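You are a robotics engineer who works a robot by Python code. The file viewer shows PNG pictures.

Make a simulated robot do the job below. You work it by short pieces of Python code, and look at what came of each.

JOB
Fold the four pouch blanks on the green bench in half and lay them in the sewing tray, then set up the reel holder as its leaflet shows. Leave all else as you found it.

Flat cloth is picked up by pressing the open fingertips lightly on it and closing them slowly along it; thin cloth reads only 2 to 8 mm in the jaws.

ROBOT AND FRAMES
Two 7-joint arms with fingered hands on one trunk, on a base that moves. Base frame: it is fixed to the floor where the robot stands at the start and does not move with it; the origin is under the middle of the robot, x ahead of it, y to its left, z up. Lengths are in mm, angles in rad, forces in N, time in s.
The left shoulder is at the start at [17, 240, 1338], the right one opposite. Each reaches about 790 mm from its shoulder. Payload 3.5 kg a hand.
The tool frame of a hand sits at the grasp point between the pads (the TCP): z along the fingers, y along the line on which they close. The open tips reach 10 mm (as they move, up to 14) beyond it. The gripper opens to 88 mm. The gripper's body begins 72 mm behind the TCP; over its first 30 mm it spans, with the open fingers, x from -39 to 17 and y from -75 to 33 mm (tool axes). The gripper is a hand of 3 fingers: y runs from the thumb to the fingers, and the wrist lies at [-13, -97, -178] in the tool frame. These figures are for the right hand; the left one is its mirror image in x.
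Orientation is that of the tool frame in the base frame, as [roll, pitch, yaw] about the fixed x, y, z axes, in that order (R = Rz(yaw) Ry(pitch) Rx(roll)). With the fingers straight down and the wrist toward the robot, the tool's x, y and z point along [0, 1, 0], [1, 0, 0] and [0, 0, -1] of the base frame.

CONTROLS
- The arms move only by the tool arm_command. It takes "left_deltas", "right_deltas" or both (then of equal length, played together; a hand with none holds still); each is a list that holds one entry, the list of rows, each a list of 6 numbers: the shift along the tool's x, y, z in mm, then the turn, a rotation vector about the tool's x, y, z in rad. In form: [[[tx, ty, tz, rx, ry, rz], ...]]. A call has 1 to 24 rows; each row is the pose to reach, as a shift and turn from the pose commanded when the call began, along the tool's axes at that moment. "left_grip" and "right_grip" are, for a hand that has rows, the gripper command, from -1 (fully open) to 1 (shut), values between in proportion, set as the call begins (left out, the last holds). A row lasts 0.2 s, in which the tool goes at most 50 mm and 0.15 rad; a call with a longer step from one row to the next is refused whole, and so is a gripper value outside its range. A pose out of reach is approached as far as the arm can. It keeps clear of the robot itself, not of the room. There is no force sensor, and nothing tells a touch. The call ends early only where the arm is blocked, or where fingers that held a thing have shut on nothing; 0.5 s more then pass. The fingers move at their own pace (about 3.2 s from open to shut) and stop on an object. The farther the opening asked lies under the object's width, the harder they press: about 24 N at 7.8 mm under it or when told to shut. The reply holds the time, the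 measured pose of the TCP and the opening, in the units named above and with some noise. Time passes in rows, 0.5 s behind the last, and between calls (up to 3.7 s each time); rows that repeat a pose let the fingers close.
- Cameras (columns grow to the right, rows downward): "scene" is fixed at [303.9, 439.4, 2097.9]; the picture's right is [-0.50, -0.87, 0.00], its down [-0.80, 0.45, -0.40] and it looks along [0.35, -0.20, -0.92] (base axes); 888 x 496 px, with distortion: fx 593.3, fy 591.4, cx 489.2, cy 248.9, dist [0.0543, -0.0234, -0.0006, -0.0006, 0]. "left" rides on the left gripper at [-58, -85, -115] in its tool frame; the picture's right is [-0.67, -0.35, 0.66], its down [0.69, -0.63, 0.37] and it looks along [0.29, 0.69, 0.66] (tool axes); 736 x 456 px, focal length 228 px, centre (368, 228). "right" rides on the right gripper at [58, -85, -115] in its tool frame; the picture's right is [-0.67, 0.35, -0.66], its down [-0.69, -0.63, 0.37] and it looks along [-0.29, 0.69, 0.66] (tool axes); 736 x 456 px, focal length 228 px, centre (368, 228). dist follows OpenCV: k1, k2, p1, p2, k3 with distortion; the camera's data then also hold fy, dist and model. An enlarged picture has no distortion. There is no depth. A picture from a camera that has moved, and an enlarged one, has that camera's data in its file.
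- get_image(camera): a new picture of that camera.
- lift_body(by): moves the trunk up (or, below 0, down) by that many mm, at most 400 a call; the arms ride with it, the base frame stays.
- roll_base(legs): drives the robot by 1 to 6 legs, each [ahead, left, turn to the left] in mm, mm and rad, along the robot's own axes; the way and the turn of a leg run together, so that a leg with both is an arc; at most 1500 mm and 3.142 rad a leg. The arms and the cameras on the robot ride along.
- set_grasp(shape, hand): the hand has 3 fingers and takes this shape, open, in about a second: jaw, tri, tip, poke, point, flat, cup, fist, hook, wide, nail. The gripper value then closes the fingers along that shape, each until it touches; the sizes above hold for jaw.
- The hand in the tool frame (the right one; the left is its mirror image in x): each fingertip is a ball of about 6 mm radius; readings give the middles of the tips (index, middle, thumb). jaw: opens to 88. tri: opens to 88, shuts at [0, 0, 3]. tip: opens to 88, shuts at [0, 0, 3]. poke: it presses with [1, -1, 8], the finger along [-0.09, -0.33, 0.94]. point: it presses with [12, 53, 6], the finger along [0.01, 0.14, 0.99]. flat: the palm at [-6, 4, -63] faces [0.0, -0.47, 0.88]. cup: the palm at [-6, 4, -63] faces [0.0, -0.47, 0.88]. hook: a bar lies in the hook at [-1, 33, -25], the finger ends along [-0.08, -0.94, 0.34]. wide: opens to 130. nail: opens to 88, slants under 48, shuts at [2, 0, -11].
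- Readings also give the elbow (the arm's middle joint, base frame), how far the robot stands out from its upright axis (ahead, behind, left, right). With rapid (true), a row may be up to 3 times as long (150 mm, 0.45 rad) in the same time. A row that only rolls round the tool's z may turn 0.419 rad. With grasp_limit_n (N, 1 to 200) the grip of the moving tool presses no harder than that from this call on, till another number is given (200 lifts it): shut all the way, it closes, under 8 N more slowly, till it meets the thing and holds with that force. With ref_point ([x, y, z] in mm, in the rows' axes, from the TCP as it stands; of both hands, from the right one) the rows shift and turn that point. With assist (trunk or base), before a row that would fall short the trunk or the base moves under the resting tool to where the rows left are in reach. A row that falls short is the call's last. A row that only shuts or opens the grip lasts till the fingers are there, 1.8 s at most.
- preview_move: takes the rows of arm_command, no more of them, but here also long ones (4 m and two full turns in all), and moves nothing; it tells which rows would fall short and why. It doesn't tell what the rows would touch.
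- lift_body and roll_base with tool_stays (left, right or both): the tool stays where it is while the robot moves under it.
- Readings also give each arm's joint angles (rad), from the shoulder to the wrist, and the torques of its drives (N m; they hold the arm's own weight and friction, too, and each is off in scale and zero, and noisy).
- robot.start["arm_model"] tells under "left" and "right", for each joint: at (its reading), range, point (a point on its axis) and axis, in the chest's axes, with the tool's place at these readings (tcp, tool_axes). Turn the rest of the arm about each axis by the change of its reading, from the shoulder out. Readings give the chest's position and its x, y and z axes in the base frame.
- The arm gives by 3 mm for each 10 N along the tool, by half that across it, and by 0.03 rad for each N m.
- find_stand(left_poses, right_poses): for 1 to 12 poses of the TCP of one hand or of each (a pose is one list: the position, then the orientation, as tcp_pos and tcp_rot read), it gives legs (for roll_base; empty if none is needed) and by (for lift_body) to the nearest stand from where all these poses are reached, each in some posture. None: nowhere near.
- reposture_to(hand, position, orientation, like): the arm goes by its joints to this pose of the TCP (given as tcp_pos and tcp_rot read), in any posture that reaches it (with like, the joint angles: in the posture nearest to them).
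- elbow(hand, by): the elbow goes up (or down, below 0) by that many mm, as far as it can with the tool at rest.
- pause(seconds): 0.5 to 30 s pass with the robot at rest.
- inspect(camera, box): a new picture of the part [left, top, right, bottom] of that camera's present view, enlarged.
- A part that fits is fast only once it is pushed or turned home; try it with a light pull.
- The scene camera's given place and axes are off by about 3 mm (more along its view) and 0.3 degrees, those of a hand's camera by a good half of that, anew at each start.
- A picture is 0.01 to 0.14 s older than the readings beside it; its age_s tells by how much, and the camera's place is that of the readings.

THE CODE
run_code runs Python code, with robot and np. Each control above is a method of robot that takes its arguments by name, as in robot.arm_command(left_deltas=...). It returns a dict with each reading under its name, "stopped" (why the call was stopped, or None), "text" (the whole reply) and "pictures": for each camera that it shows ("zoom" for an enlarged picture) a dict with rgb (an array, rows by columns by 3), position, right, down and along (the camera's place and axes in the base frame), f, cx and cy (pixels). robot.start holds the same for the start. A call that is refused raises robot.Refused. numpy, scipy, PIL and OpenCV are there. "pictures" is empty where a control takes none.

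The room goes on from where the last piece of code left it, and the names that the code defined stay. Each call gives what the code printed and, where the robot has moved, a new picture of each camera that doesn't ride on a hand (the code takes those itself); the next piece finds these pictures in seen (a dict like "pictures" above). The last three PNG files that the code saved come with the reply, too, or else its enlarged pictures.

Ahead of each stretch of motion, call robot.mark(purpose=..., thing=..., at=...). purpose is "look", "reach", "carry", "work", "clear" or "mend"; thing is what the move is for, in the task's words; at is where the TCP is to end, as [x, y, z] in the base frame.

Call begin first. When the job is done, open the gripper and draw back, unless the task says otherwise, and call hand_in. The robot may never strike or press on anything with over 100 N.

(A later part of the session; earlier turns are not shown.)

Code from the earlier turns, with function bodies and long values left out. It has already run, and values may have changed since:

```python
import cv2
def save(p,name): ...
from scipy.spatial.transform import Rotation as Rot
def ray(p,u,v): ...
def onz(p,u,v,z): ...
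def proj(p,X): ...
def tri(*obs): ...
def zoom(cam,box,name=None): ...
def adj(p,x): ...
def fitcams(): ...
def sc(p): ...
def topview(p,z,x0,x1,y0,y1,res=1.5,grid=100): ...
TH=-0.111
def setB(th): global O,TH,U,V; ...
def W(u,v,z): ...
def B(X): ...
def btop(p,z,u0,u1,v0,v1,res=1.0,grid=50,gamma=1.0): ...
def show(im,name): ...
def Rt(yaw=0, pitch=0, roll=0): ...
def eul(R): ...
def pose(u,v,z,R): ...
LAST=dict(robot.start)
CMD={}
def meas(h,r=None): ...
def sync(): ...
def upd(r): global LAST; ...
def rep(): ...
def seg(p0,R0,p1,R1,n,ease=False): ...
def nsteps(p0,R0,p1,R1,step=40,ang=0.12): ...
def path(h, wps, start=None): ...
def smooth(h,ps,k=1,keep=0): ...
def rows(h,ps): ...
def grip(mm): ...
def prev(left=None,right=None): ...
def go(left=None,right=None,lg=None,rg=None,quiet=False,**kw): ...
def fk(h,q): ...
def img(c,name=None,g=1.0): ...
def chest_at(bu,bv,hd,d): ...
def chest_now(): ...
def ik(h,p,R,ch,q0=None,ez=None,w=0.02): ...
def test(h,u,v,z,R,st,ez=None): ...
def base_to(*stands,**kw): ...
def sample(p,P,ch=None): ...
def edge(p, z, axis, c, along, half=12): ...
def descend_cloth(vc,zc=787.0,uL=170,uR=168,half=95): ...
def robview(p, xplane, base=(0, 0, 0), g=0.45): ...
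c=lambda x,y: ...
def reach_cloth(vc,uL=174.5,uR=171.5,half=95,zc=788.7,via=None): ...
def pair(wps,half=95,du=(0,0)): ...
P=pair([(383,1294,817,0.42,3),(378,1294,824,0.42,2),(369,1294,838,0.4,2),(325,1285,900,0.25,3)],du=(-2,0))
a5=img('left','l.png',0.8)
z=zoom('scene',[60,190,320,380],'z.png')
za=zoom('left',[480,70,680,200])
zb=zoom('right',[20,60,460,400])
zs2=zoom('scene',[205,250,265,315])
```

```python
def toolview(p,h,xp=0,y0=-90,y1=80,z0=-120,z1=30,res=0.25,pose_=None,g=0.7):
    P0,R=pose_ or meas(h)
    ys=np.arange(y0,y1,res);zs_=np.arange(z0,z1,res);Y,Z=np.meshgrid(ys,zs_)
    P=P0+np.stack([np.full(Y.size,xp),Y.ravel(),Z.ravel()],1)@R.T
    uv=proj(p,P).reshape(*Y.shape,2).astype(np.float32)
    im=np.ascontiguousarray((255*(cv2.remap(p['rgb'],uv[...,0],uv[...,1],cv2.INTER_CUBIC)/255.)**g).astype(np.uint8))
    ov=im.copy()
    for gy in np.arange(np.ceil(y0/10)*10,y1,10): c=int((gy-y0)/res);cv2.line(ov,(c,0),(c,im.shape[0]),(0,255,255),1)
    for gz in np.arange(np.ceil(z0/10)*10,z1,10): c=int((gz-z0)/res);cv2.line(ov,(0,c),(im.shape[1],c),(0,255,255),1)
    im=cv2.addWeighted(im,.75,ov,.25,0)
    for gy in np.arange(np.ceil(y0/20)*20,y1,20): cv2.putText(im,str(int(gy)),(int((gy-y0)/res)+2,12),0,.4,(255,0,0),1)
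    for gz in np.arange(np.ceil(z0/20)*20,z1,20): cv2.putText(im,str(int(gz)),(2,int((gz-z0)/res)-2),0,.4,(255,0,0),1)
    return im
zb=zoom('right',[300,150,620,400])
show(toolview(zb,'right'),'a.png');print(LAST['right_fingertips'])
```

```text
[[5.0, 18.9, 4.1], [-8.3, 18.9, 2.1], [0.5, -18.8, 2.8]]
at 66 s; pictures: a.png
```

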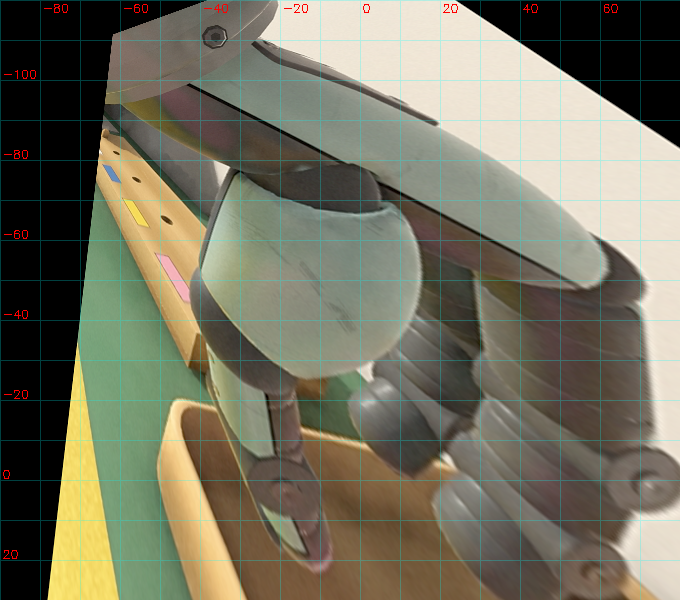

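```python
def reach_cloth(vc,uL=173.5,uR=171,half=95,zc=787.3,via=None):
    P={};Rc=Rt(0,-0.012)
    for h,s,uu in(('left',1,uL),('right',-1,uR)):
        w=[]
        if via: w.append((W(via[0],via[1]+s*half,via[2]),Rt(0,via[3])))
        w+=[(W(uu,vc+s*half,825),Rc)]
        P[h]=w
    n=[max(nsteps(*(CMD[h] if i==0 else P[h][i-1]),*P[h][i]) for h in P) for i in range(len(P['left']))]
    for h,s,uu in(('left',1,uL),('right',-1,uR)):
        ps=smooth(h,path(h,[(w[0],w[1],k) for w,k in zip(P[h],n)]+[(W(uu,vc+s*half,803),None,1)]))
        P[h]=ps+[(W(uu,vc+s*half,792.5),Rc),(W(uu,vc+s*half,zc),Rc)]
    return P
robot.mark(purpose='reach',thing='yellow pouch blank',at=[float(x) for x in W(171,964,788)])
P=reach_cloth(1059.4,via=(200,1090,870,0.03))
r=prev(P['left'],P['right'])
if 'every row' in r['text']:
    r=go(P['left'],P['right'],lg=grip(48),rg=grip(48))
    print(LAST['left_fingertips'],LAST['right_fingertips'])
    a5=img('left');z=zoom('scene',[60,190,320,380],'z.png')
```

```text
every row is in reach
left fingertips at the last pose, as now bent (base frame): [[768.0, 707.0, 785.0], [769.0, 721.0, 785.0], [730.0, 716.0, 786.0]]
right fingertips at the last pose, as now bent (base frame): [[746.0, 529.0, 783.0], [744.0, 515.0, 784.0], [707.0, 528.0, 785.0]]
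left B [ 172.7 1151.5  790.5] err [-0.8 -2.9  3.2] rot err [ 1. -6. -1.] open 46.2 elbow [ -56. 1417.  947.] q [0.52, 0.18, -1.06, 1.73, 0.44, -1.76, 1.66]
right B [170.6 961.6 790.3] err [-0.4 -2.8  3. ] rot err [ -3. -10.  -3.] open 46.7 elbow [ -50.  695. 1017.] q [0.24, 0.92, -0.88, 2.16, 0.49, -1.51, 1.74]
t 69.0 base [-205.7 1141.4] 0.125 chest [-213.7 1139.6 1214.6] bow 0.073 out [440.0, 250.0, 320.0, 530.0] travel [-290.0, 165.0] stopped None
[[-4.7, 30.0, 2.5], [10.0, 30.5, 3.0], [-0.2, -30.1, 1.8]] [[4.4, 29.8, 3.5], [-9.9, 28.4, 2.8], [0.2, -31.1, 2.9]]
at 69 s; pictures: scene, z.png
```

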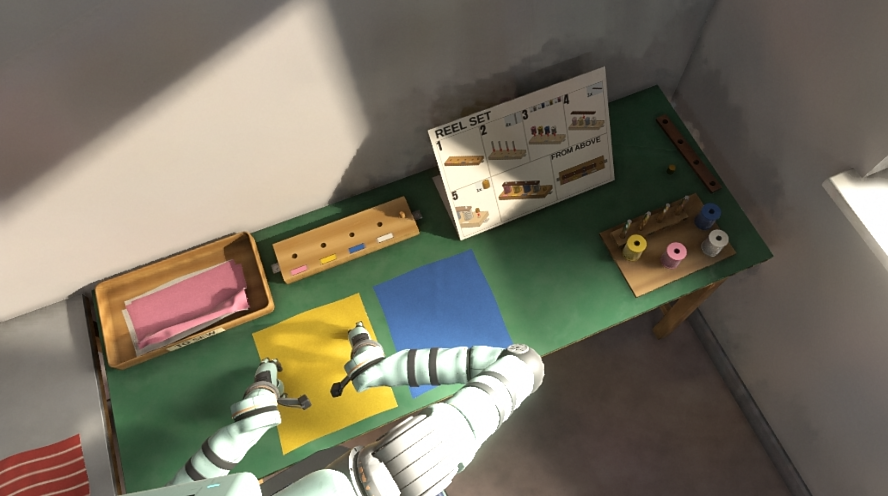

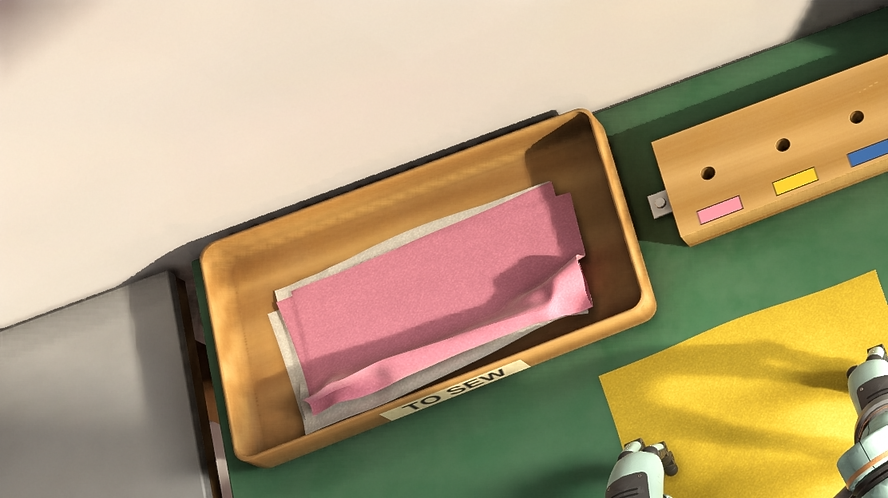

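```python
robot.mark(purpose='work',thing='yellow pouch blank',at=[float(x) for x in W(171,964,965)])
P={h:[CMD[h]]*11 for h in CMD}
r=go(P['left'],P['right'],lg=1,rg=1,grasp_limit_n=14)
print(LAST['left_fingertips'],LAST['right_fingertips'])
zl=zoom('left',[320,220,440,330]);zr=zoom('right',[310,210,430,320])
show((255*(np.vstack([zl['rgb'],zr['rgb']])/255.)**0.8).astype(np.uint8),'a.png')
z=zoom('scene',[230,280,430,470]);show(btop(sc(z),780,0,340,890,1230,0.5),'b.png')
```

```text
left B [ 173.4 1151.4  790.2] err [-0.1 -3.   2.9] rot err [-0. -3. -1.] open 6.7 elbow [ -56. 1418.  946.] q [0.52, 0.18, -1.06, 1.73, 0.44, -1.76, 1.66]
right B [172.1 962.  791. ] err [ 1.1 -2.4  3.7] rot err [ 1. -9. -3.] open 0.0 elbow [ -49.  695. 1018.] q [0.24, 0.92, -0.88, 2.16, 0.49, -1.51, 1.75]
t 74.5 base [-205.7 1141.4] 0.125 chest [-212.2 1139.7 1214.4] bow 0.075 out [430.0, 250.0, 320.0, 540.0] travel [-290.0, 165.0] stopped None
[[-5.3, 17.1, 3.2], [8.6, 14.7, 3.0], [-1.2, 5.1, 1.2]] [[7.1, 7.8, 3.5], [-9.3, 7.1, 1.9], [1.1, -0.4, 3.4]]
at 75 s; pictures: scene, a.png, b.png
```

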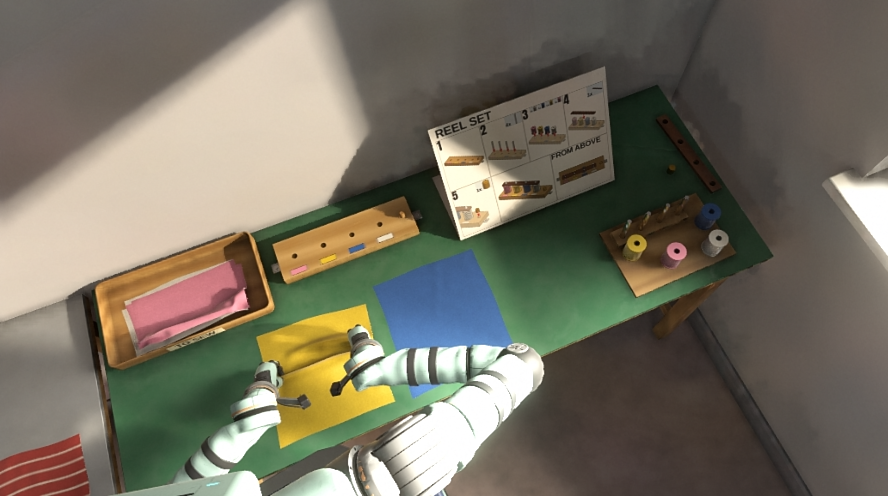

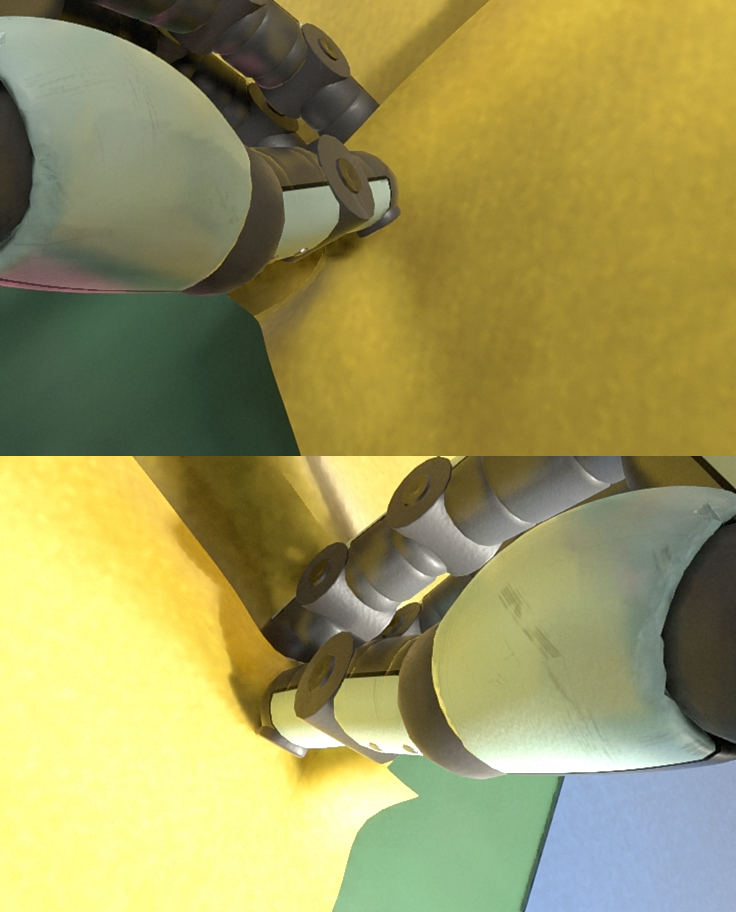

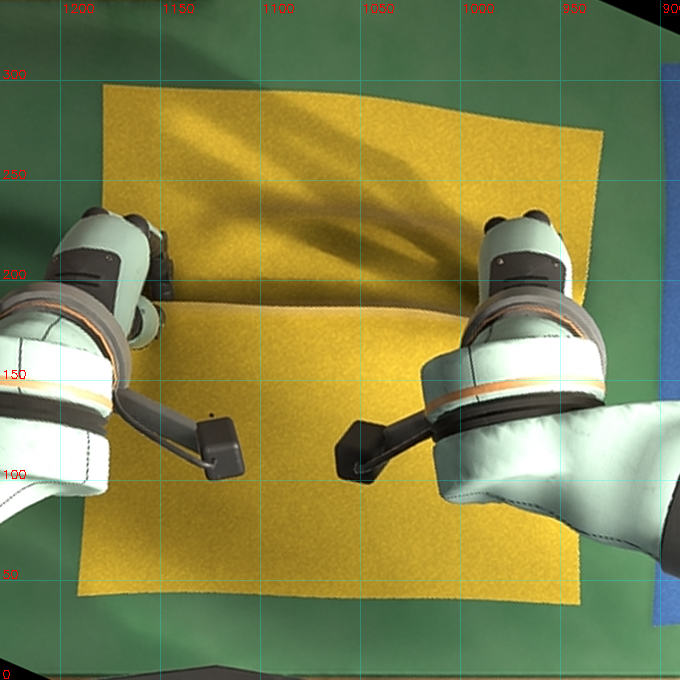

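```python
P={h:path(h,[(CMD[h][0]+[0,0,10],None,1),(CMD[h][0]+[0,0,24],None,1)]) for h in CMD}
Q={h:path(h,[(W(178+d,1059.4+s*95,915),Rt(),5),(W(225+d,1085+s*95,970),Rt(0,0.12),3)],start=P[h][-1]) for h,s,d in(('left',1,-3),('right',-1,0))}
r=prev(P['left']+Q['left'],P['right']+Q['right'])
if 'every row' in r['text']:
    r=go(P['left']+Q['left'],P['right']+Q['right'])
    print(LAST['left_fingertips'],LAST['right_fingertips'])
    a3=img('left','l.png',0.8);b3=img('right','r.png',0.8);z=zoom('scene',[200,260,440,420],'z.png')
```

```text
every row is in reach
left fingertips at the last pose, as now bent (base frame): [[817.0, 726.0, 970.0], [817.0, 741.0, 969.0], [805.0, 732.0, 970.0]]
right fingertips at the last pose, as now bent (base frame): [[792.0, 551.0, 967.0], [788.0, 535.0, 969.0], [783.0, 546.0, 967.0]]
left B [ 221.6 1178.7  970.2] err [-0.4 -1.3  0.2] rot err [ 2.  3. -4.] open 4.8 elbow [ -12. 1397.  971.] q [0.66, 0.11, -0.73, 2.03, 0.76, -2.28, 1.62]
right B [224.8 988.8 969.9] err [-0.2 -1.2 -0.1] rot err [ 0.  1. -1.] open 0.0 elbow [  33.  710. 1059.] q [0.56, 0.94, -0.66, 2.42, 1.07, -2.08, 1.93]
t 77.7 base [-205.7 1141.4] 0.125 chest [-211.  1139.7 1213.6] bow 0.076 out [470.0, 250.0, 310.0, 530.0] travel [-290.0, 165.0] stopped None
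[[-5.3, 17.1, 3.2], [9.2, 11.4, 1.7], [-1.9, 4.4, 1.1]] [[6.4, 7.3, 3.6], [-9.3, 7.1, 1.9], [1.1, -0.4, 3.4]]
at 78 s; pictures: scene, l.png, r.png, z.png
```

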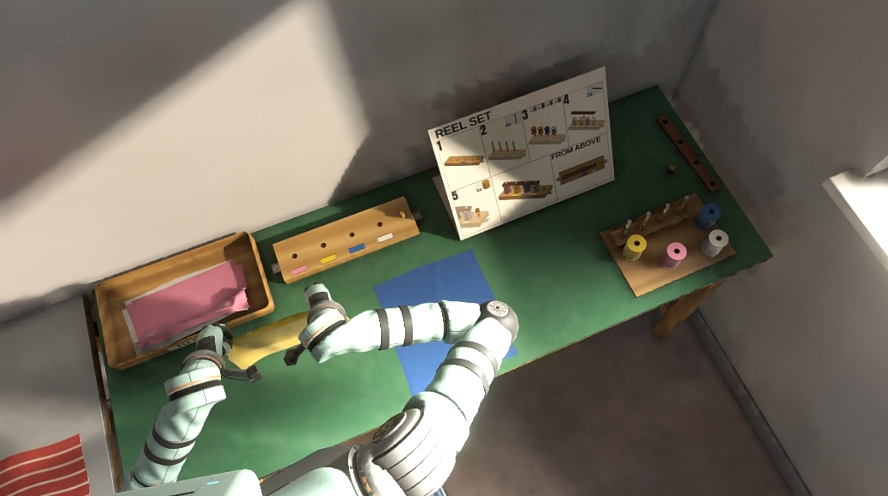

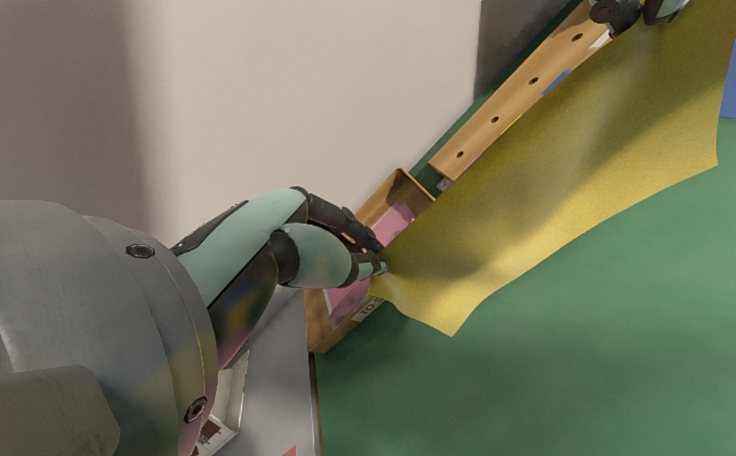

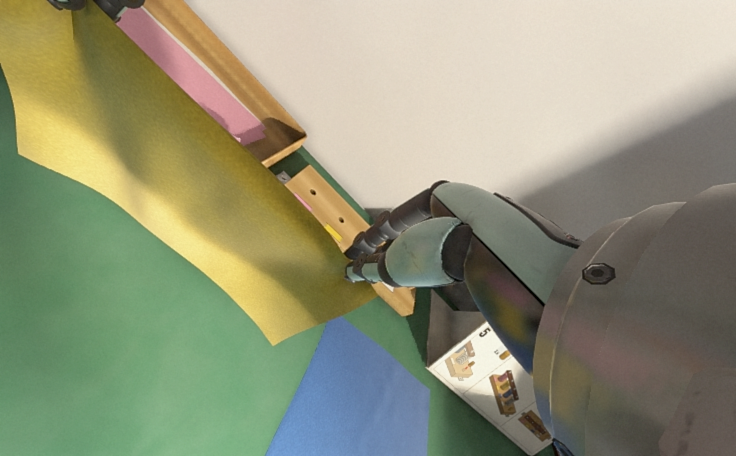

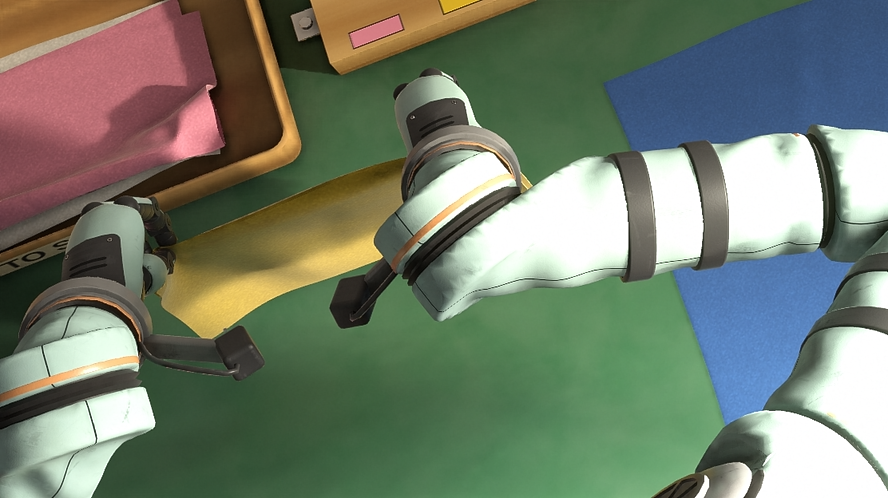

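```python
for ob in(((a3,717,164),(b3,274,345)),((a3,452,337),(b3,18,154))):
    X,e=tri(*ob);print(B(X),e)
robot.mark(purpose='carry',thing='yellow pouch blank',at=[float(x) for x in W(395,1200,824)])
P=pair([(390,1265,985,0.4,7),(490,1295,975,0.58,3),(524,1296,950,0.6,2)],du=(-3,0))
P={h:smooth(h,P[h]) for h in P}
r=prev(P['left'],P['right'])
if 'every row' in r['text']:
    r=go(P['left'],P['right'])
    a5=img('left','l.png',0.8);b5=img('right','r.png',0.8)
    z=zoom('scene',[60,190,320,380],'z.png')
```

```text
[209.9 962.9 820.3] [0.1, 0.1]
[ 217.2 1207.9  825.1] [0.4, 0.4]
every row is in reach
left fingertips at the last pose, as now bent (base frame): [[1136.0, 902.0, 958.0], [1132.0, 918.0, 955.0], [1126.0, 908.0, 953.0]]
right fingertips at the last pose, as now bent (base frame): [[1112.0, 728.0, 951.0], [1108.0, 712.0, 952.0], [1105.0, 722.0, 948.0]]
left B [ 520.8 1388.8  950.7] err [-0.2 -2.2  0.7] rot err [-0. -1.  1.] open 4.8 elbow [  61. 1479. 1072.] q [1.01, 0.44, -0.69, 0.94, 0.17, -0.53, 1.05]
right B [ 523.6 1199.9  950.3] err [-0.4 -1.1  0.3] rot err [-1. -0.  2.] open 0.0 elbow [ 146.  984. 1112.] q [1.27, 0.18, -1.15, 0.74, 0.15, -1.02, 1.83]
t 81.7 base [-205.7 1141.4] 0.125 chest [-209.2 1141.5 1213.9] bow 0.078 out [780.0, 250.0, 380.0, 300.0] travel [-290.0, 165.0] stopped None
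at 82 s; pictures: scene, l.png, r.png, z.png
```

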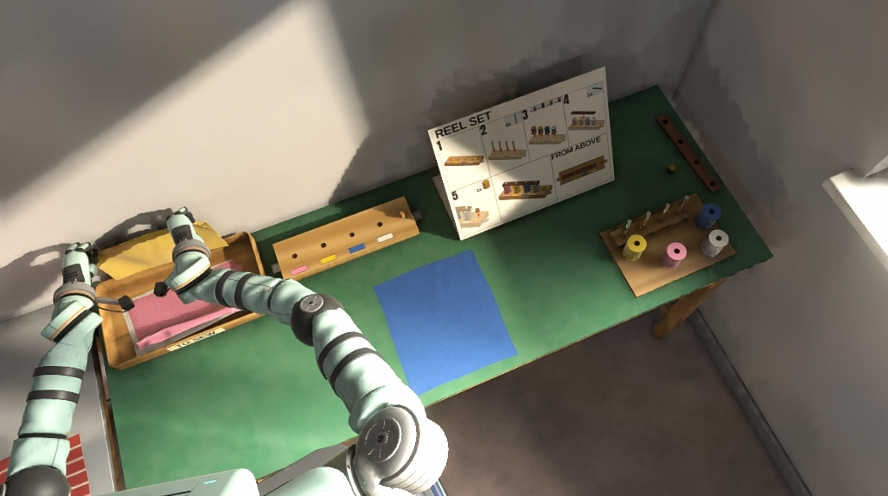

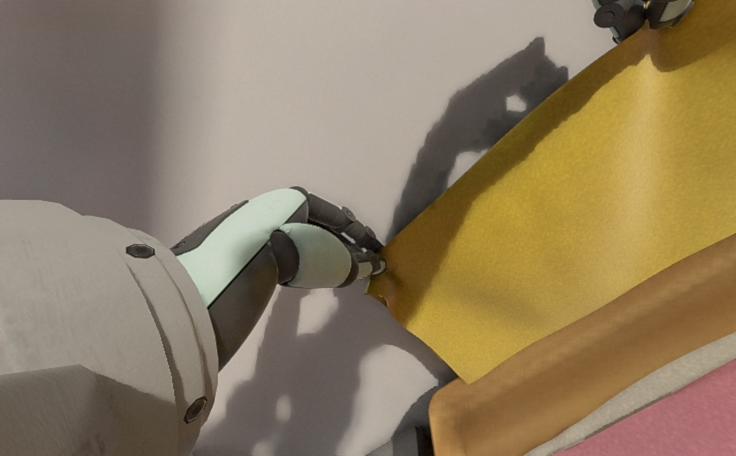

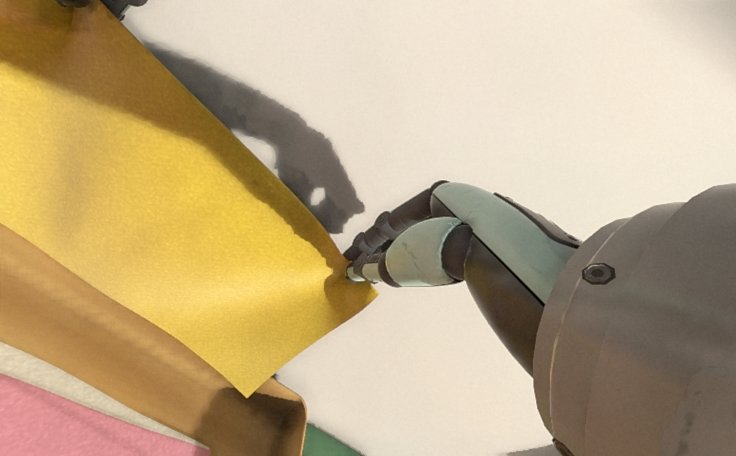

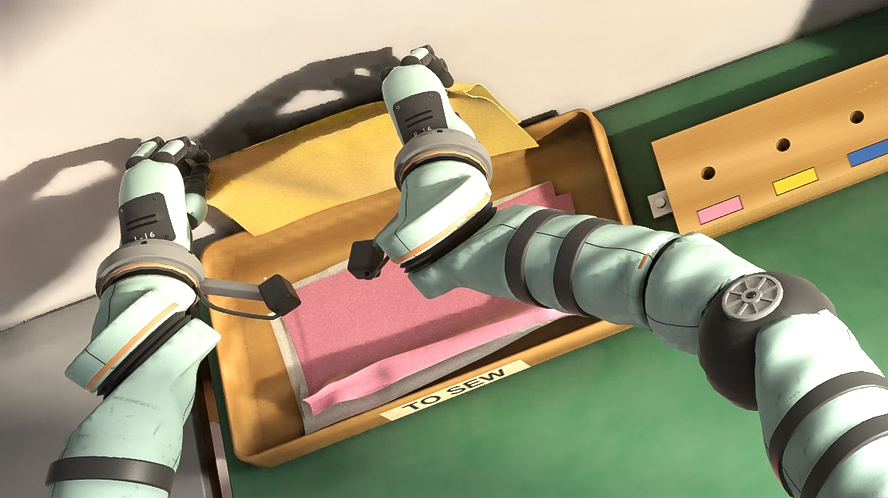

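```python
P=pair([(503,1296,930,0.62,1),(473,1296,902,0.64,2),(420,1296,853,0.68,4),(388,1296,826,0.7,3)],du=(-3,0))
r=prev(P['left'],P['right'])
if 'every row' in r['text']:
    r=go(P['left'],P['right'])
    a5=img('left','l.png',0.8)
    z=zoom('scene',[60,190,320,380],'z.png');show(btop(sc(z),797,330,560,1120,1480,0.5),'a.png')
```

```text
every row is in reach
left fingertips at the last pose, as now bent (base frame): [[1000.0, 918.0, 835.0], [998.0, 933.0, 833.0], [991.0, 923.0, 830.0]]
right fingertips at the last pose, as now bent (base frame): [[977.0, 743.0, 828.0], [974.0, 727.0, 828.0], [970.0, 736.0, 824.0]]
left B [ 383.8 1389.3  826. ] err [-1.2 -1.7  0. ] rot err [1. 0. 0.] open 4.8 elbow [ -79. 1478.  950.] q [0.41, 0.35, -0.45, 1.33, -0.57, -0.4, 1.27]
right B [ 387.  1199.8  826.5] err [-1.  -1.2  0.5] rot err [4. 1. 2.] open 0.0 elbow [  88.  943. 1011.] q [0.89, 0.18, -1.27, 1.1, -0.18, -1.4, 2.23]
t 84.8 base [-205.7 1141.4] 0.125 chest [-210.8 1141.7 1214.6] bow 0.076 out [640.0, 250.0, 390.0, 310.0] travel [-290.0, 165.0] stopped None
at 85 s; pictures: scene, l.png, z.png, a.png
```

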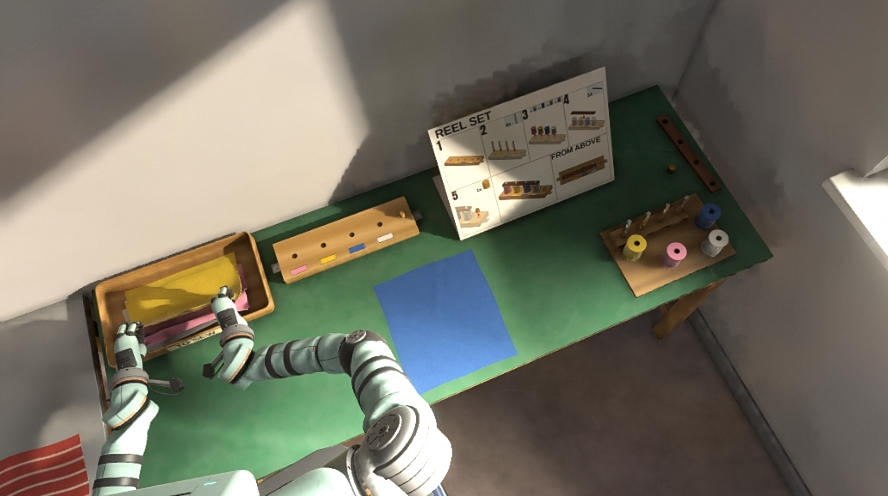

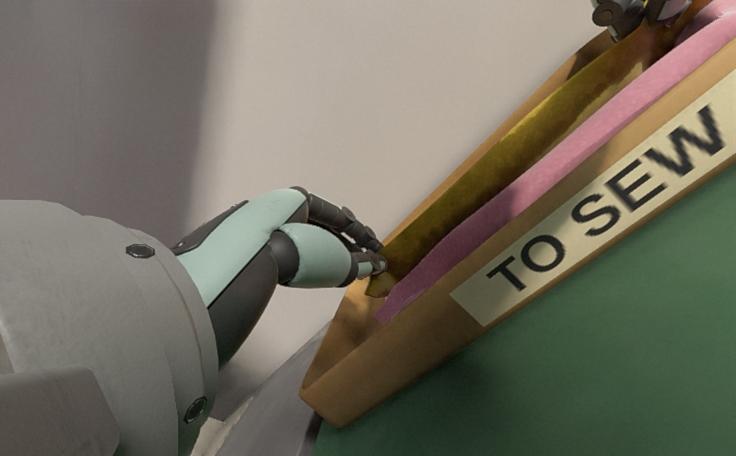

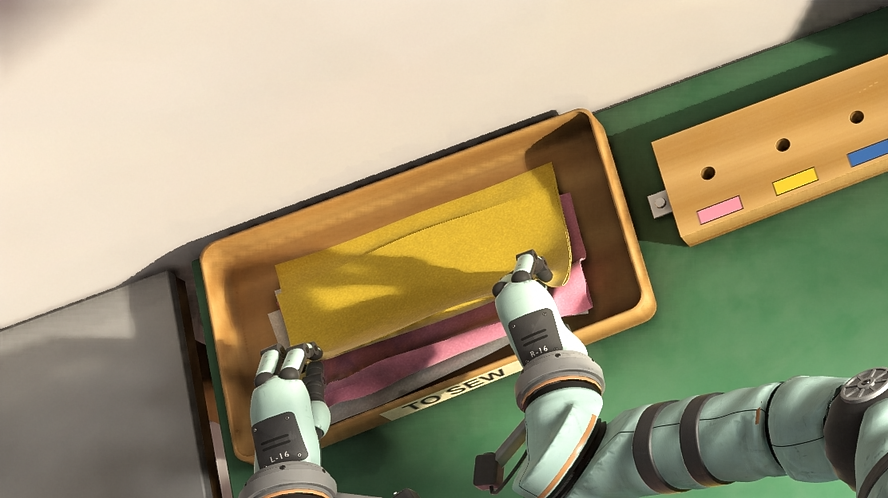

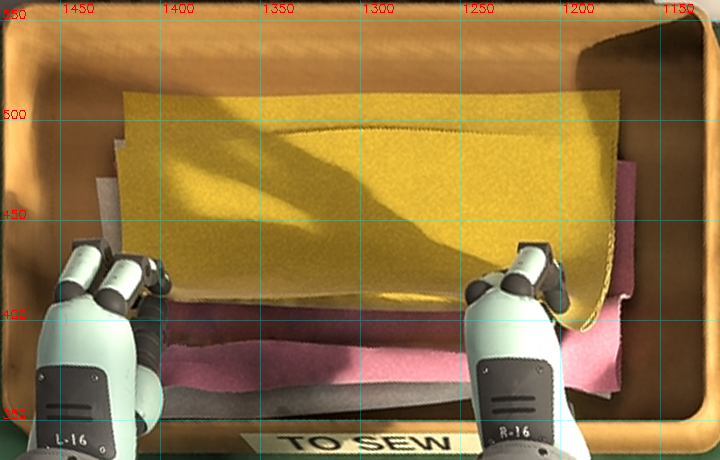

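```python
robot.mark(purpose='clear',thing='yellow pouch blank',at=[float(x) for x in W(300,1170,900)])
P=pair([(388,1296,828,0.68,3),(385,1296,834,0.66,2),(376,1296,848,0.6,2),(290,1270,905,0.25,4)],du=(-3,0))
r=go(P['left'],P['right'],lg=grip(24),rg=grip(24))
a5=img('left','l.png',0.8)
z=zoom('scene',[60,190,320,380],'z.png');show(np.vstack([btop(sc(z),797,330,560,1120,1480,0.5),btop(a5,797,330,560,1120,1480,0.5)]),'a.png')
```

```text
left B [ 286.  1363.3  904.9] err [-1.  -1.7 -0.1] rot err [ 5. -2. -1.] open 23.9 elbow [ -74. 1547.  989.] q [0.47, 0.61, -0.56, 1.96, 0.57, -1.42, 1.16]
right B [ 288.9 1173.   905.6] err [-1.1 -2.   0.6] rot err [-2. -4.  2.] open 22.3 elbow [ 74. 889. 996.] q [0.75, 0.32, -0.93, 1.81, 0.51, -1.95, 1.86]
t 87.6 base [-205.7 1141.4] 0.125 chest [-211.  1141.7 1214.2] bow 0.076 out [560.0, 250.0, 460.0, 350.0] travel [-290.0, 165.0] stopped None
at 88 s; pictures: scene, l.png, z.png, a.png
```

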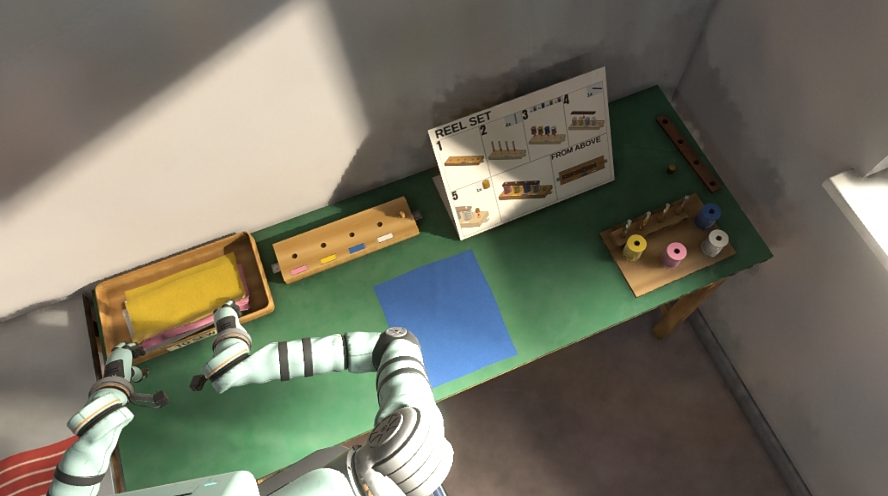

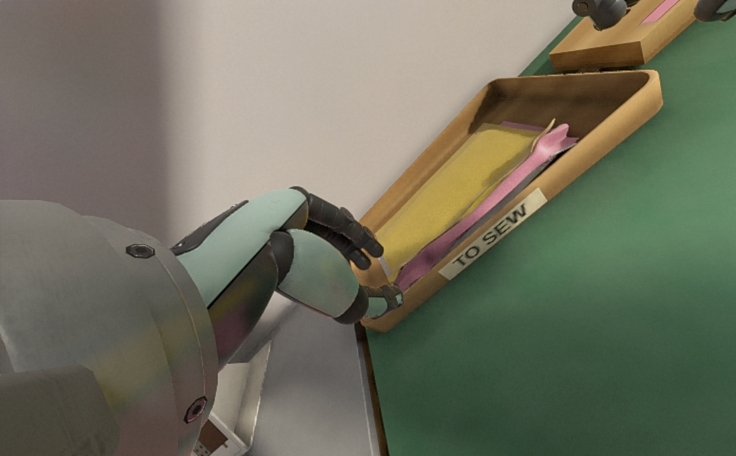

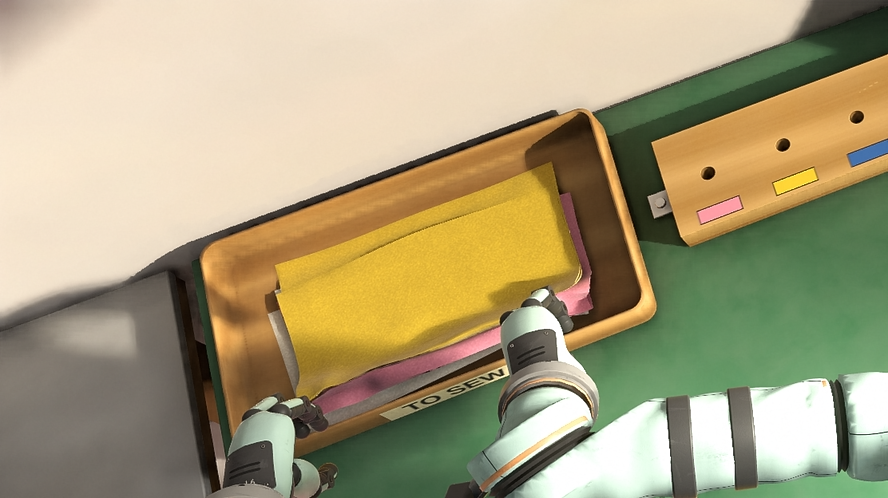

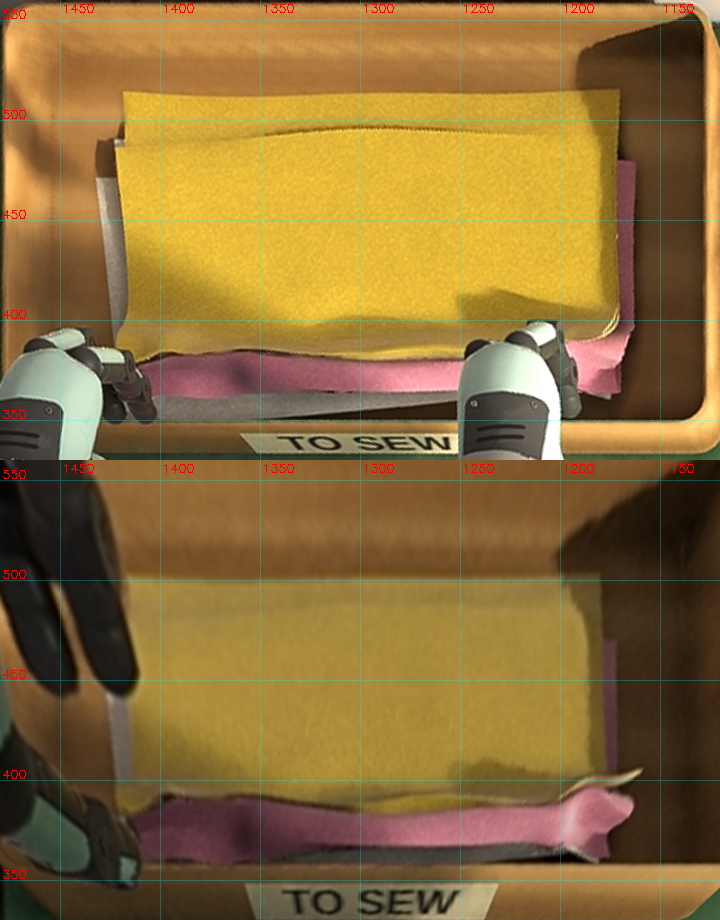

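```python
robot.mark(purpose='mend',thing='yellow pouch blank',at=[float(x) for x in W(495,1210,806)])
r=upd(robot.lift_body(by=-90,tool_stays='both'));sync();rep()
P=pair([(420,1297,875,0.36,4),(468,1299,830,0.4,2),(470,1299,812,0.4,1),(470,1299,806,0.4,1)],half=88)
P={h:smooth(h,P[h],keep=2) for h in P}
Q={h:P[h]+[(P[h][-1][0]+U*28,P[h][-1][1])] for h in P}
r=prev(Q['left'],Q['right'])
if 'every row' in r['text']:
    r=go(P['left'],P['right'])
    print(LAST['left_fingertips'],LAST['right_fingertips'])
    a5=img('left','l.png',0.8)
    z=zoom('scene',[60,190,320,380]);show(btop(sc(z),789,330,560,1120,1480,0.5),'a.png')
```

```text
left B [ 285.7 1363.1  906.4] err [0. 0. 0.] rot err [0. 0. 0.] open 23.9 elbow [ -23. 1553.  906.] q [0.63, 0.63, -0.39, 2.22, 0.88, -1.86, 1.29]
right B [ 288.4 1173.7  906.5] err [0. 0. 0.] rot err [0. 0. 0.] open 22.3 elbow [ 90. 935. 888.] q [0.81, 0.17, -0.68, 2.04, 0.7, -2.4, 1.82]
t 89.7 base [-205.7 1141.4] 0.125 chest [-181.8 1145.1 1122.1] bow 0.174 out [560.0, 250.0, 460.0, 310.0] travel [-200.0, 255.0] stopped None
every row is in reach
left fingertips at the last pose, as now bent (base frame): [[1116.0, 903.0, 809.0], [1118.0, 918.0, 809.0], [1083.0, 912.0, 795.0]]
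right fingertips at the last pose, as now bent (base frame): [[1099.0, 738.0, 809.0], [1097.0, 724.0, 810.0], [1064.0, 737.0, 795.0]]
left B [ 470.2 1386.5  805. ] err [ 0.2 -0.5 -1. ] rot err [-6.  4.  0.] open 23.9 elbow [  42. 1504.  925.] q [0.86, 0.49, -0.53, 1.3, 0.42, -0.89, 0.9]
right B [ 471.7 1210.8  805.5] err [ 1.7 -0.2 -0.5] rot err [-2.  1. -2.] open 23.0 elbow [156. 956. 964.] q [1.16, 0.24, -0.98, 1.1, 0.3, -1.34, 1.73]
t 92.5 base [-205.7 1141.4] 0.125 chest [-180.6 1145.1 1121.1] bow 0.176 out [740.0, 250.0, 410.0, 310.0] travel [-200.0, 255.0] stopped None
[[-5.1, 17.9, 2.9], [9.8, 18.4, 3.5], [-0.6, -18.1, 2.2]] [[4.7, 17.9, 4.2], [-9.0, 17.6, 2.6], [-0.6, -19.2, 3.0]]
at 92 s; pictures: scene, l.png, a.png
```

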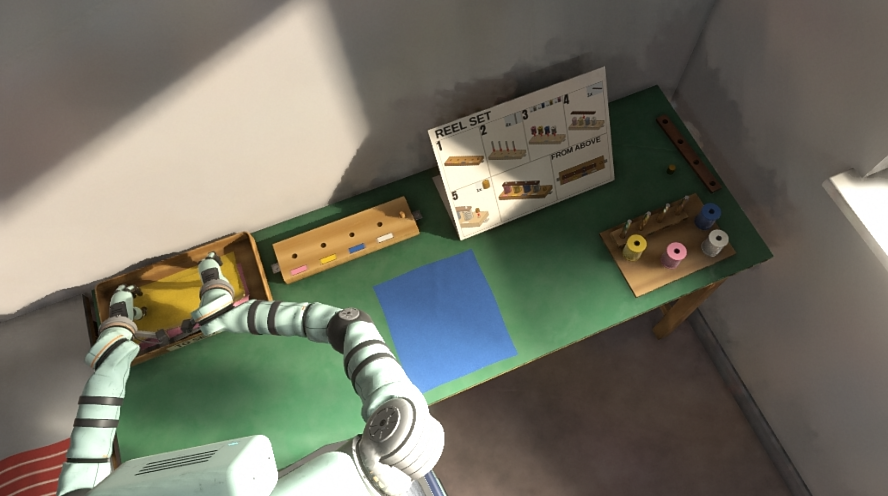

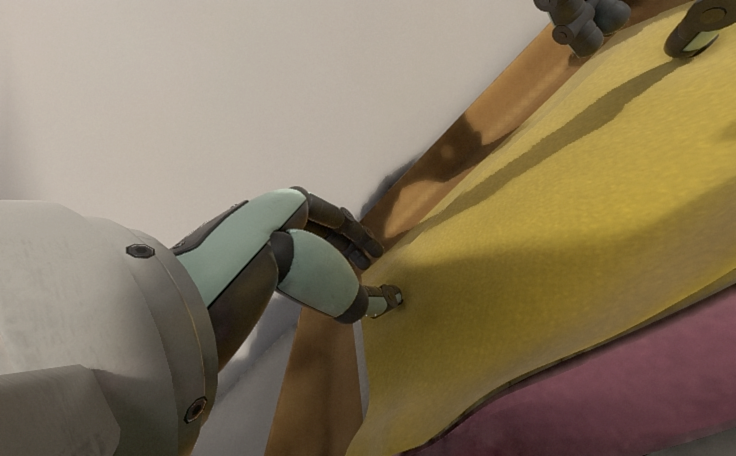

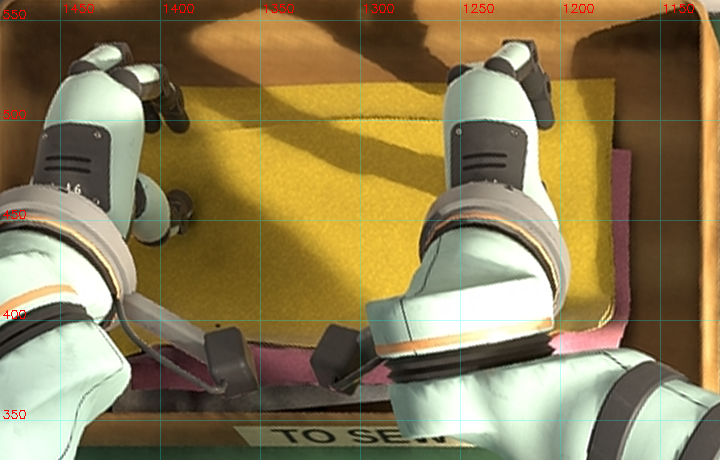

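```python
P=pair([(470,1299,803.8,0.4,1),(483,1299,803.8,0.4,3)],half=88)
r=go(P['left'],P['right'])
print(LAST['left_fingertips'],LAST['right_fingertips'])
a5=img('left','l.png',0.8)
z=zoom('scene',[60,190,320,380]);show(btop(sc(z),789,330,560,1120,1480,0.5),'a.png')
```

```text
left B [ 482.4 1386.6  804.4] err [-0.6 -0.4  0.6] rot err [-5.  6. -2.] open 25.1 elbow [  52. 1497.  932.] q [0.9, 0.47, -0.55, 1.22, 0.42, -0.84, 0.87]
right B [ 483.8 1210.1  804.4] err [ 0.8 -0.9  0.6] rot err [-2.  1. -2.] open 25.3 elbow [161. 964. 974.] q [1.2, 0.23, -1.01, 1.02, 0.3, -1.27, 1.72]
t 93.8 base [-205.7 1141.4] 0.125 chest [-182.1 1144.9 1121.6] bow 0.174 out [750.0, 250.0, 400.0, 310.0] travel [-200.0, 255.0] stopped None
[[-5.1, 17.9, 2.9], [9.8, 18.4, 3.5], [0.3, -19.4, 2.2]] [[4.7, 17.9, 4.2], [-9.0, 17.6, 2.6], [-0.2, -19.4, 2.3]]
at 94 s; pictures: scene, l.png, a.png
```

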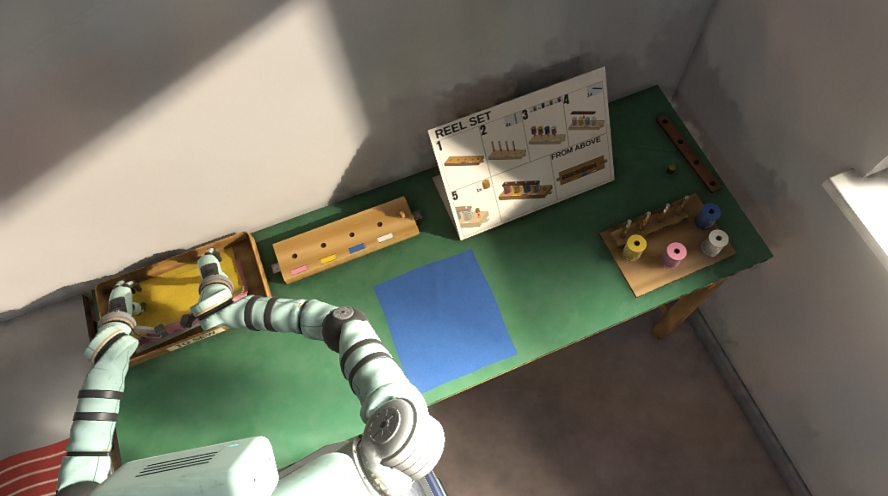

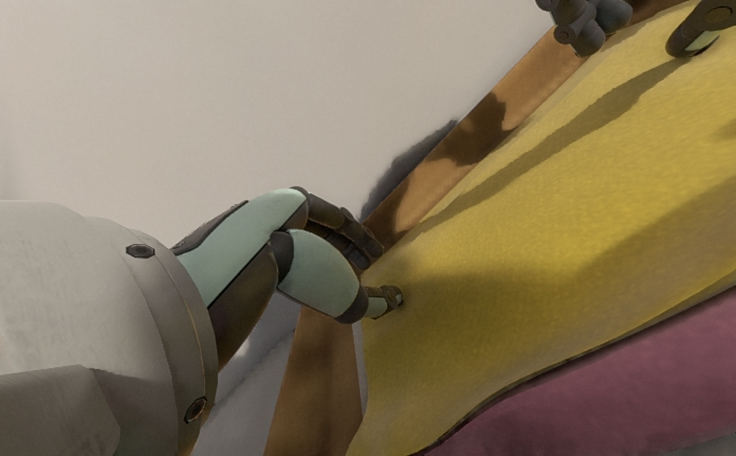

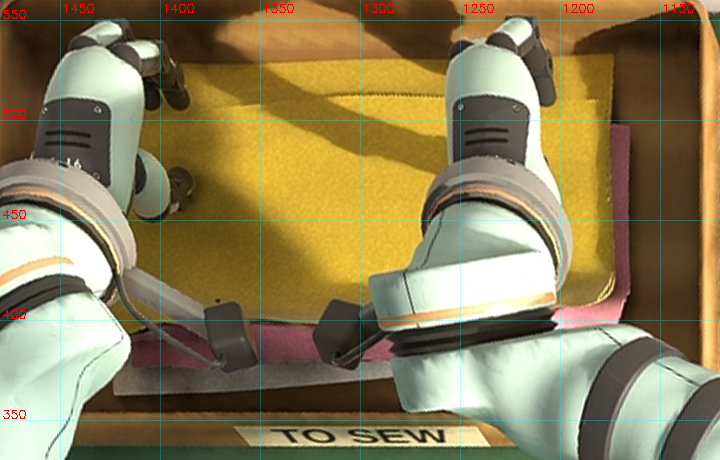

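```python
robot.mark(purpose='clear',thing='yellow pouch blank',at=[float(x) for x in W(483,1210,895)])
r=upd(robot.lift_body(by=90));sync();rep()
def rel_pose(h,ahead,left,z,pitch=0,yaw=0):
    x,y,hd=LAST['robot x, y, heading']
    return np.array([x,y,0])+Rot.from_euler('z',hd).apply([ahead,left,z]),Rt(hd-TH+yaw,0)@Rot.from_rotvec([pitch,0,0]).as_matrix() if False else Rot.from_euler('z',hd-TH+yaw).as_matrix()@Rt(0,pitch)
robot.mark(purpose='reach',thing='blue pouch blank',at=[float(x) for x in W(170,679,788)])
P={h:smooth(h,path(h,[(*rel_pose(h,430,s*95,900,0.05),8)])) for h,s in(('left',1),('right',-1))}
r=go(P['left'],P['right'],lg=grip(50),rg=grip(50))
r=base_to((-262,774,0))
z=zoom('scene',[60,190,320,380],'z.png');show(btop(sc(z),789,330,560,1120,1480,0.5),'a.png')
```

```text
left B [ 483.9 1387.   890.3] err [0. 0. 0.] rot err [0. 0. 0.] open 24.4 elbow [  38. 1442. 1026.] q [0.85, 0.26, -0.28, 0.96, 0.36, -0.73, 0.52]
right B [ 485.6 1211.4  891.4] err [0. 0. 0.] rot err [0. 0. 0.] open 24.6 elbow [  97. 1022. 1053.] q [1.03, -0.09, -0.38, 0.71, -0.24, -0.97, 1.32]
t 95.5 base [-205.7 1141.4] 0.125 chest [-209.5 1141.8 1214.3] bow 0.077 out [750.0, 250.0, 340.0, 310.0] travel [-290.0, 165.0] stopped None
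left B [ 208.8 1287.9  901.7] err [-0.3 -1.4  1.7] rot err [-3. -5.  1.] open 48.1 elbow [ -96. 1442.  933.] q [0.35, 0.23, -0.54, 2.11, 0.59, -2.04, 1.34]
right B [ 230.6 1100.7  902.6] err [-2.2 -0.1  2.6] rot err [-9.  1. -4.] open 49.0 elbow [-29. 883. 932.] q [0.35, 0.2, -0.53, 2.1, 0.58, -2.05, 1.32]
t 98.4 base [-205.7 1141.4] 0.125 chest [-211.5 1140.8 1214. ] bow 0.076 out [480.0, 250.0, 350.0, 350.0] travel [-290.0, 165.0] stopped None
left B [163.9 871.1 901.8] err [0. 0. 0.] rot err [0. 0. 0.] open 48.1 elbow [-119. 1062.  933.] q [0.35, 0.23, -0.54, 2.11, 0.59, -2.04, 1.34]
right B [162.4 682.9 902.6] err [0. 0. 0.] rot err [0. 0. 0.] open 49.0 elbow [-123.  498.  932.] q [0.35, 0.2, -0.53, 2.1, 0.58, -2.05, 1.32]
t 101.4 base [-265.1  780.1] -0.005 chest [-271.5  777.6 1214. ] bow 0.075 out [480.0, 260.0, 350.0, 350.0] travel [-290.0, 165.0] stopped None
at 101 s; pictures: scene, z.png, a.png
```

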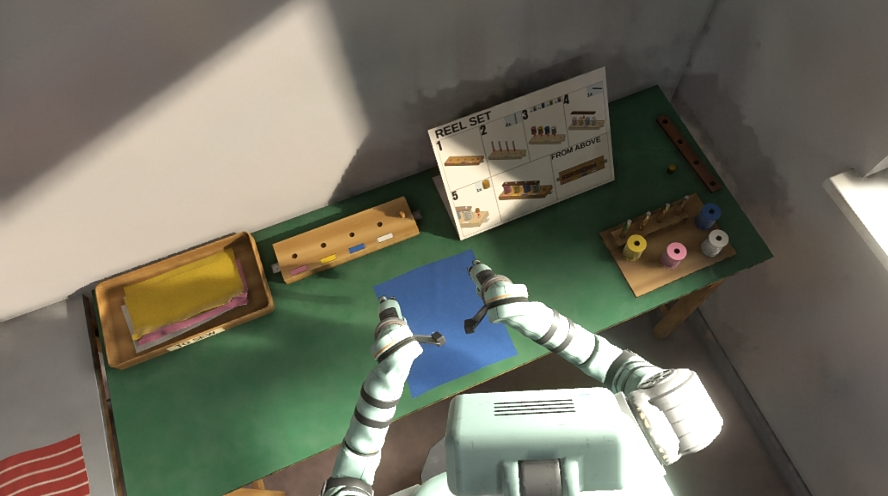

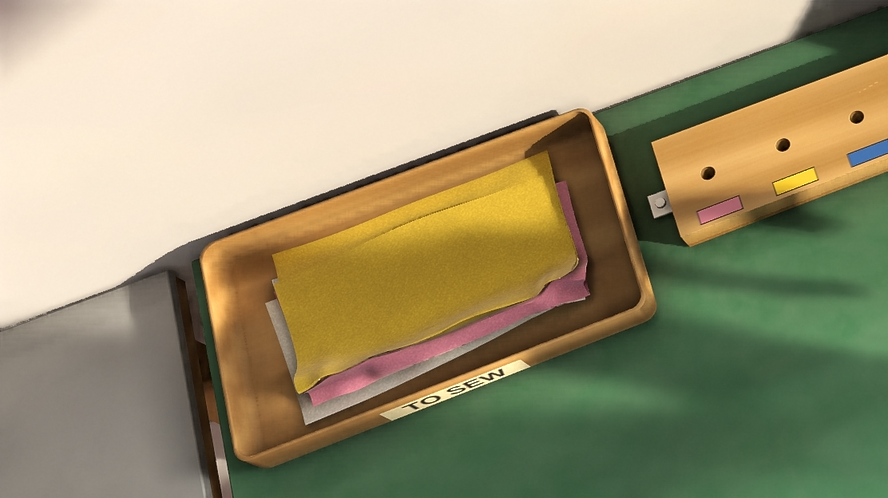

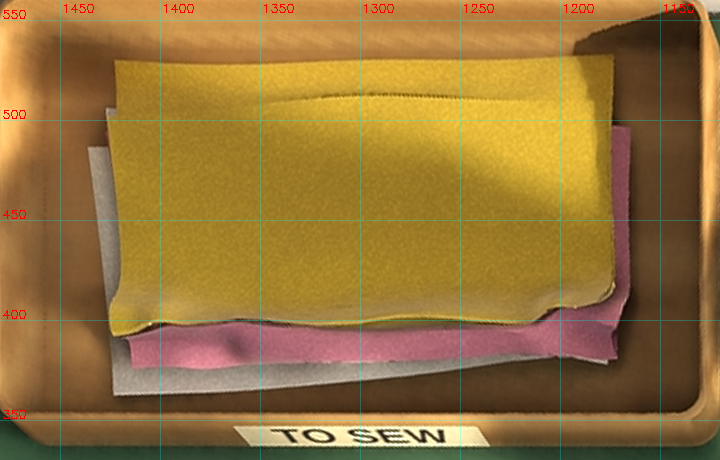

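```python
P={h:path(h,[(W(uu,774+s*95,825),Rt(),2),(W(uu,774+s*95,803),None,1),(W(uu,774+s*95,792.5),None,1),(W(uu,774+s*95,787.5),None,1)]) for h,s,uu in(('left',1,170.5),('right',-1,168))}
r=go(P['left'],P['right'])
robot.mark(purpose='work',thing='blue pouch blank',at=[float(x) for x in W(168,679,965)])
P={h:[CMD[h]]*11 for h in CMD}
r=go(P['left'],P['right'],lg=1,rg=1,grasp_limit_n=14)
print(LAST['left_fingertips'],LAST['right_fingertips'])
zl=zoom('left',[320,220,440,330]);zr=zoom('right',[310,210,430,320])
show((255*(np.vstack([zl['rgb'],zr['rgb']])/255.)**0.7).astype(np.uint8),'a.png')
z=zoom('scene',[350,235,550,410]);show(btop(sc(z),780,0,340,605,945,0.5),'b.png')
```

```text
left B [170.  869.4 790.3] err [-0.5  0.4  2.8] rot err [ 5. -4.  3.] open 48.3 elbow [-126. 1086.  935.] q [0.33, 0.32, -0.69, 1.81, 0.4, -1.61, 1.33]
right B [168.2 679.  790.2] err [0.2 0.  2.7] rot err [ 1. -9. -4.] open 49.2 elbow [-135.  467.  934.] q [0.32, 0.32, -0.67, 1.82, 0.4, -1.58, 1.3]
t 102.7 base [-265.1  780.3] -0.005 chest [-272.9  777.7 1214. ] bow 0.074 out [490.0, 260.0, 380.0, 380.0] travel [-290.0, 165.0] stopped None
left B [169.6 868.5 789.6] err [-0.9 -0.5  2.1] rot err [ 3. -1.  3.] open 0.0 elbow [-126. 1086.  935.] q [0.33, 0.31, -0.68, 1.81, 0.41, -1.61, 1.32]
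right B [168.9 679.3 792.1] err [0.9 0.3 4.6] rot err [ 2. -4. -4.] open 0.5 elbow [-133.  468.  934.] q [0.32, 0.31, -0.66, 1.82, 0.41, -1.6, 1.29]
t 107.4 base [-265.2  780.3] -0.005 chest [-273.3  777.6 1213.8] bow 0.074 out [470.0, 260.0, 380.0, 380.0] travel [-290.0, 165.0] stopped None
[[-5.0, -2.7, 1.9], [9.3, -3.7, 2.5], [0.2, -13.0, 1.6]] [[3.3, 3.4, 3.1], [-10.8, 1.8, 2.2], [-0.1, -6.8, 1.9]]
at 108 s; pictures: scene, a.png, b.png
```

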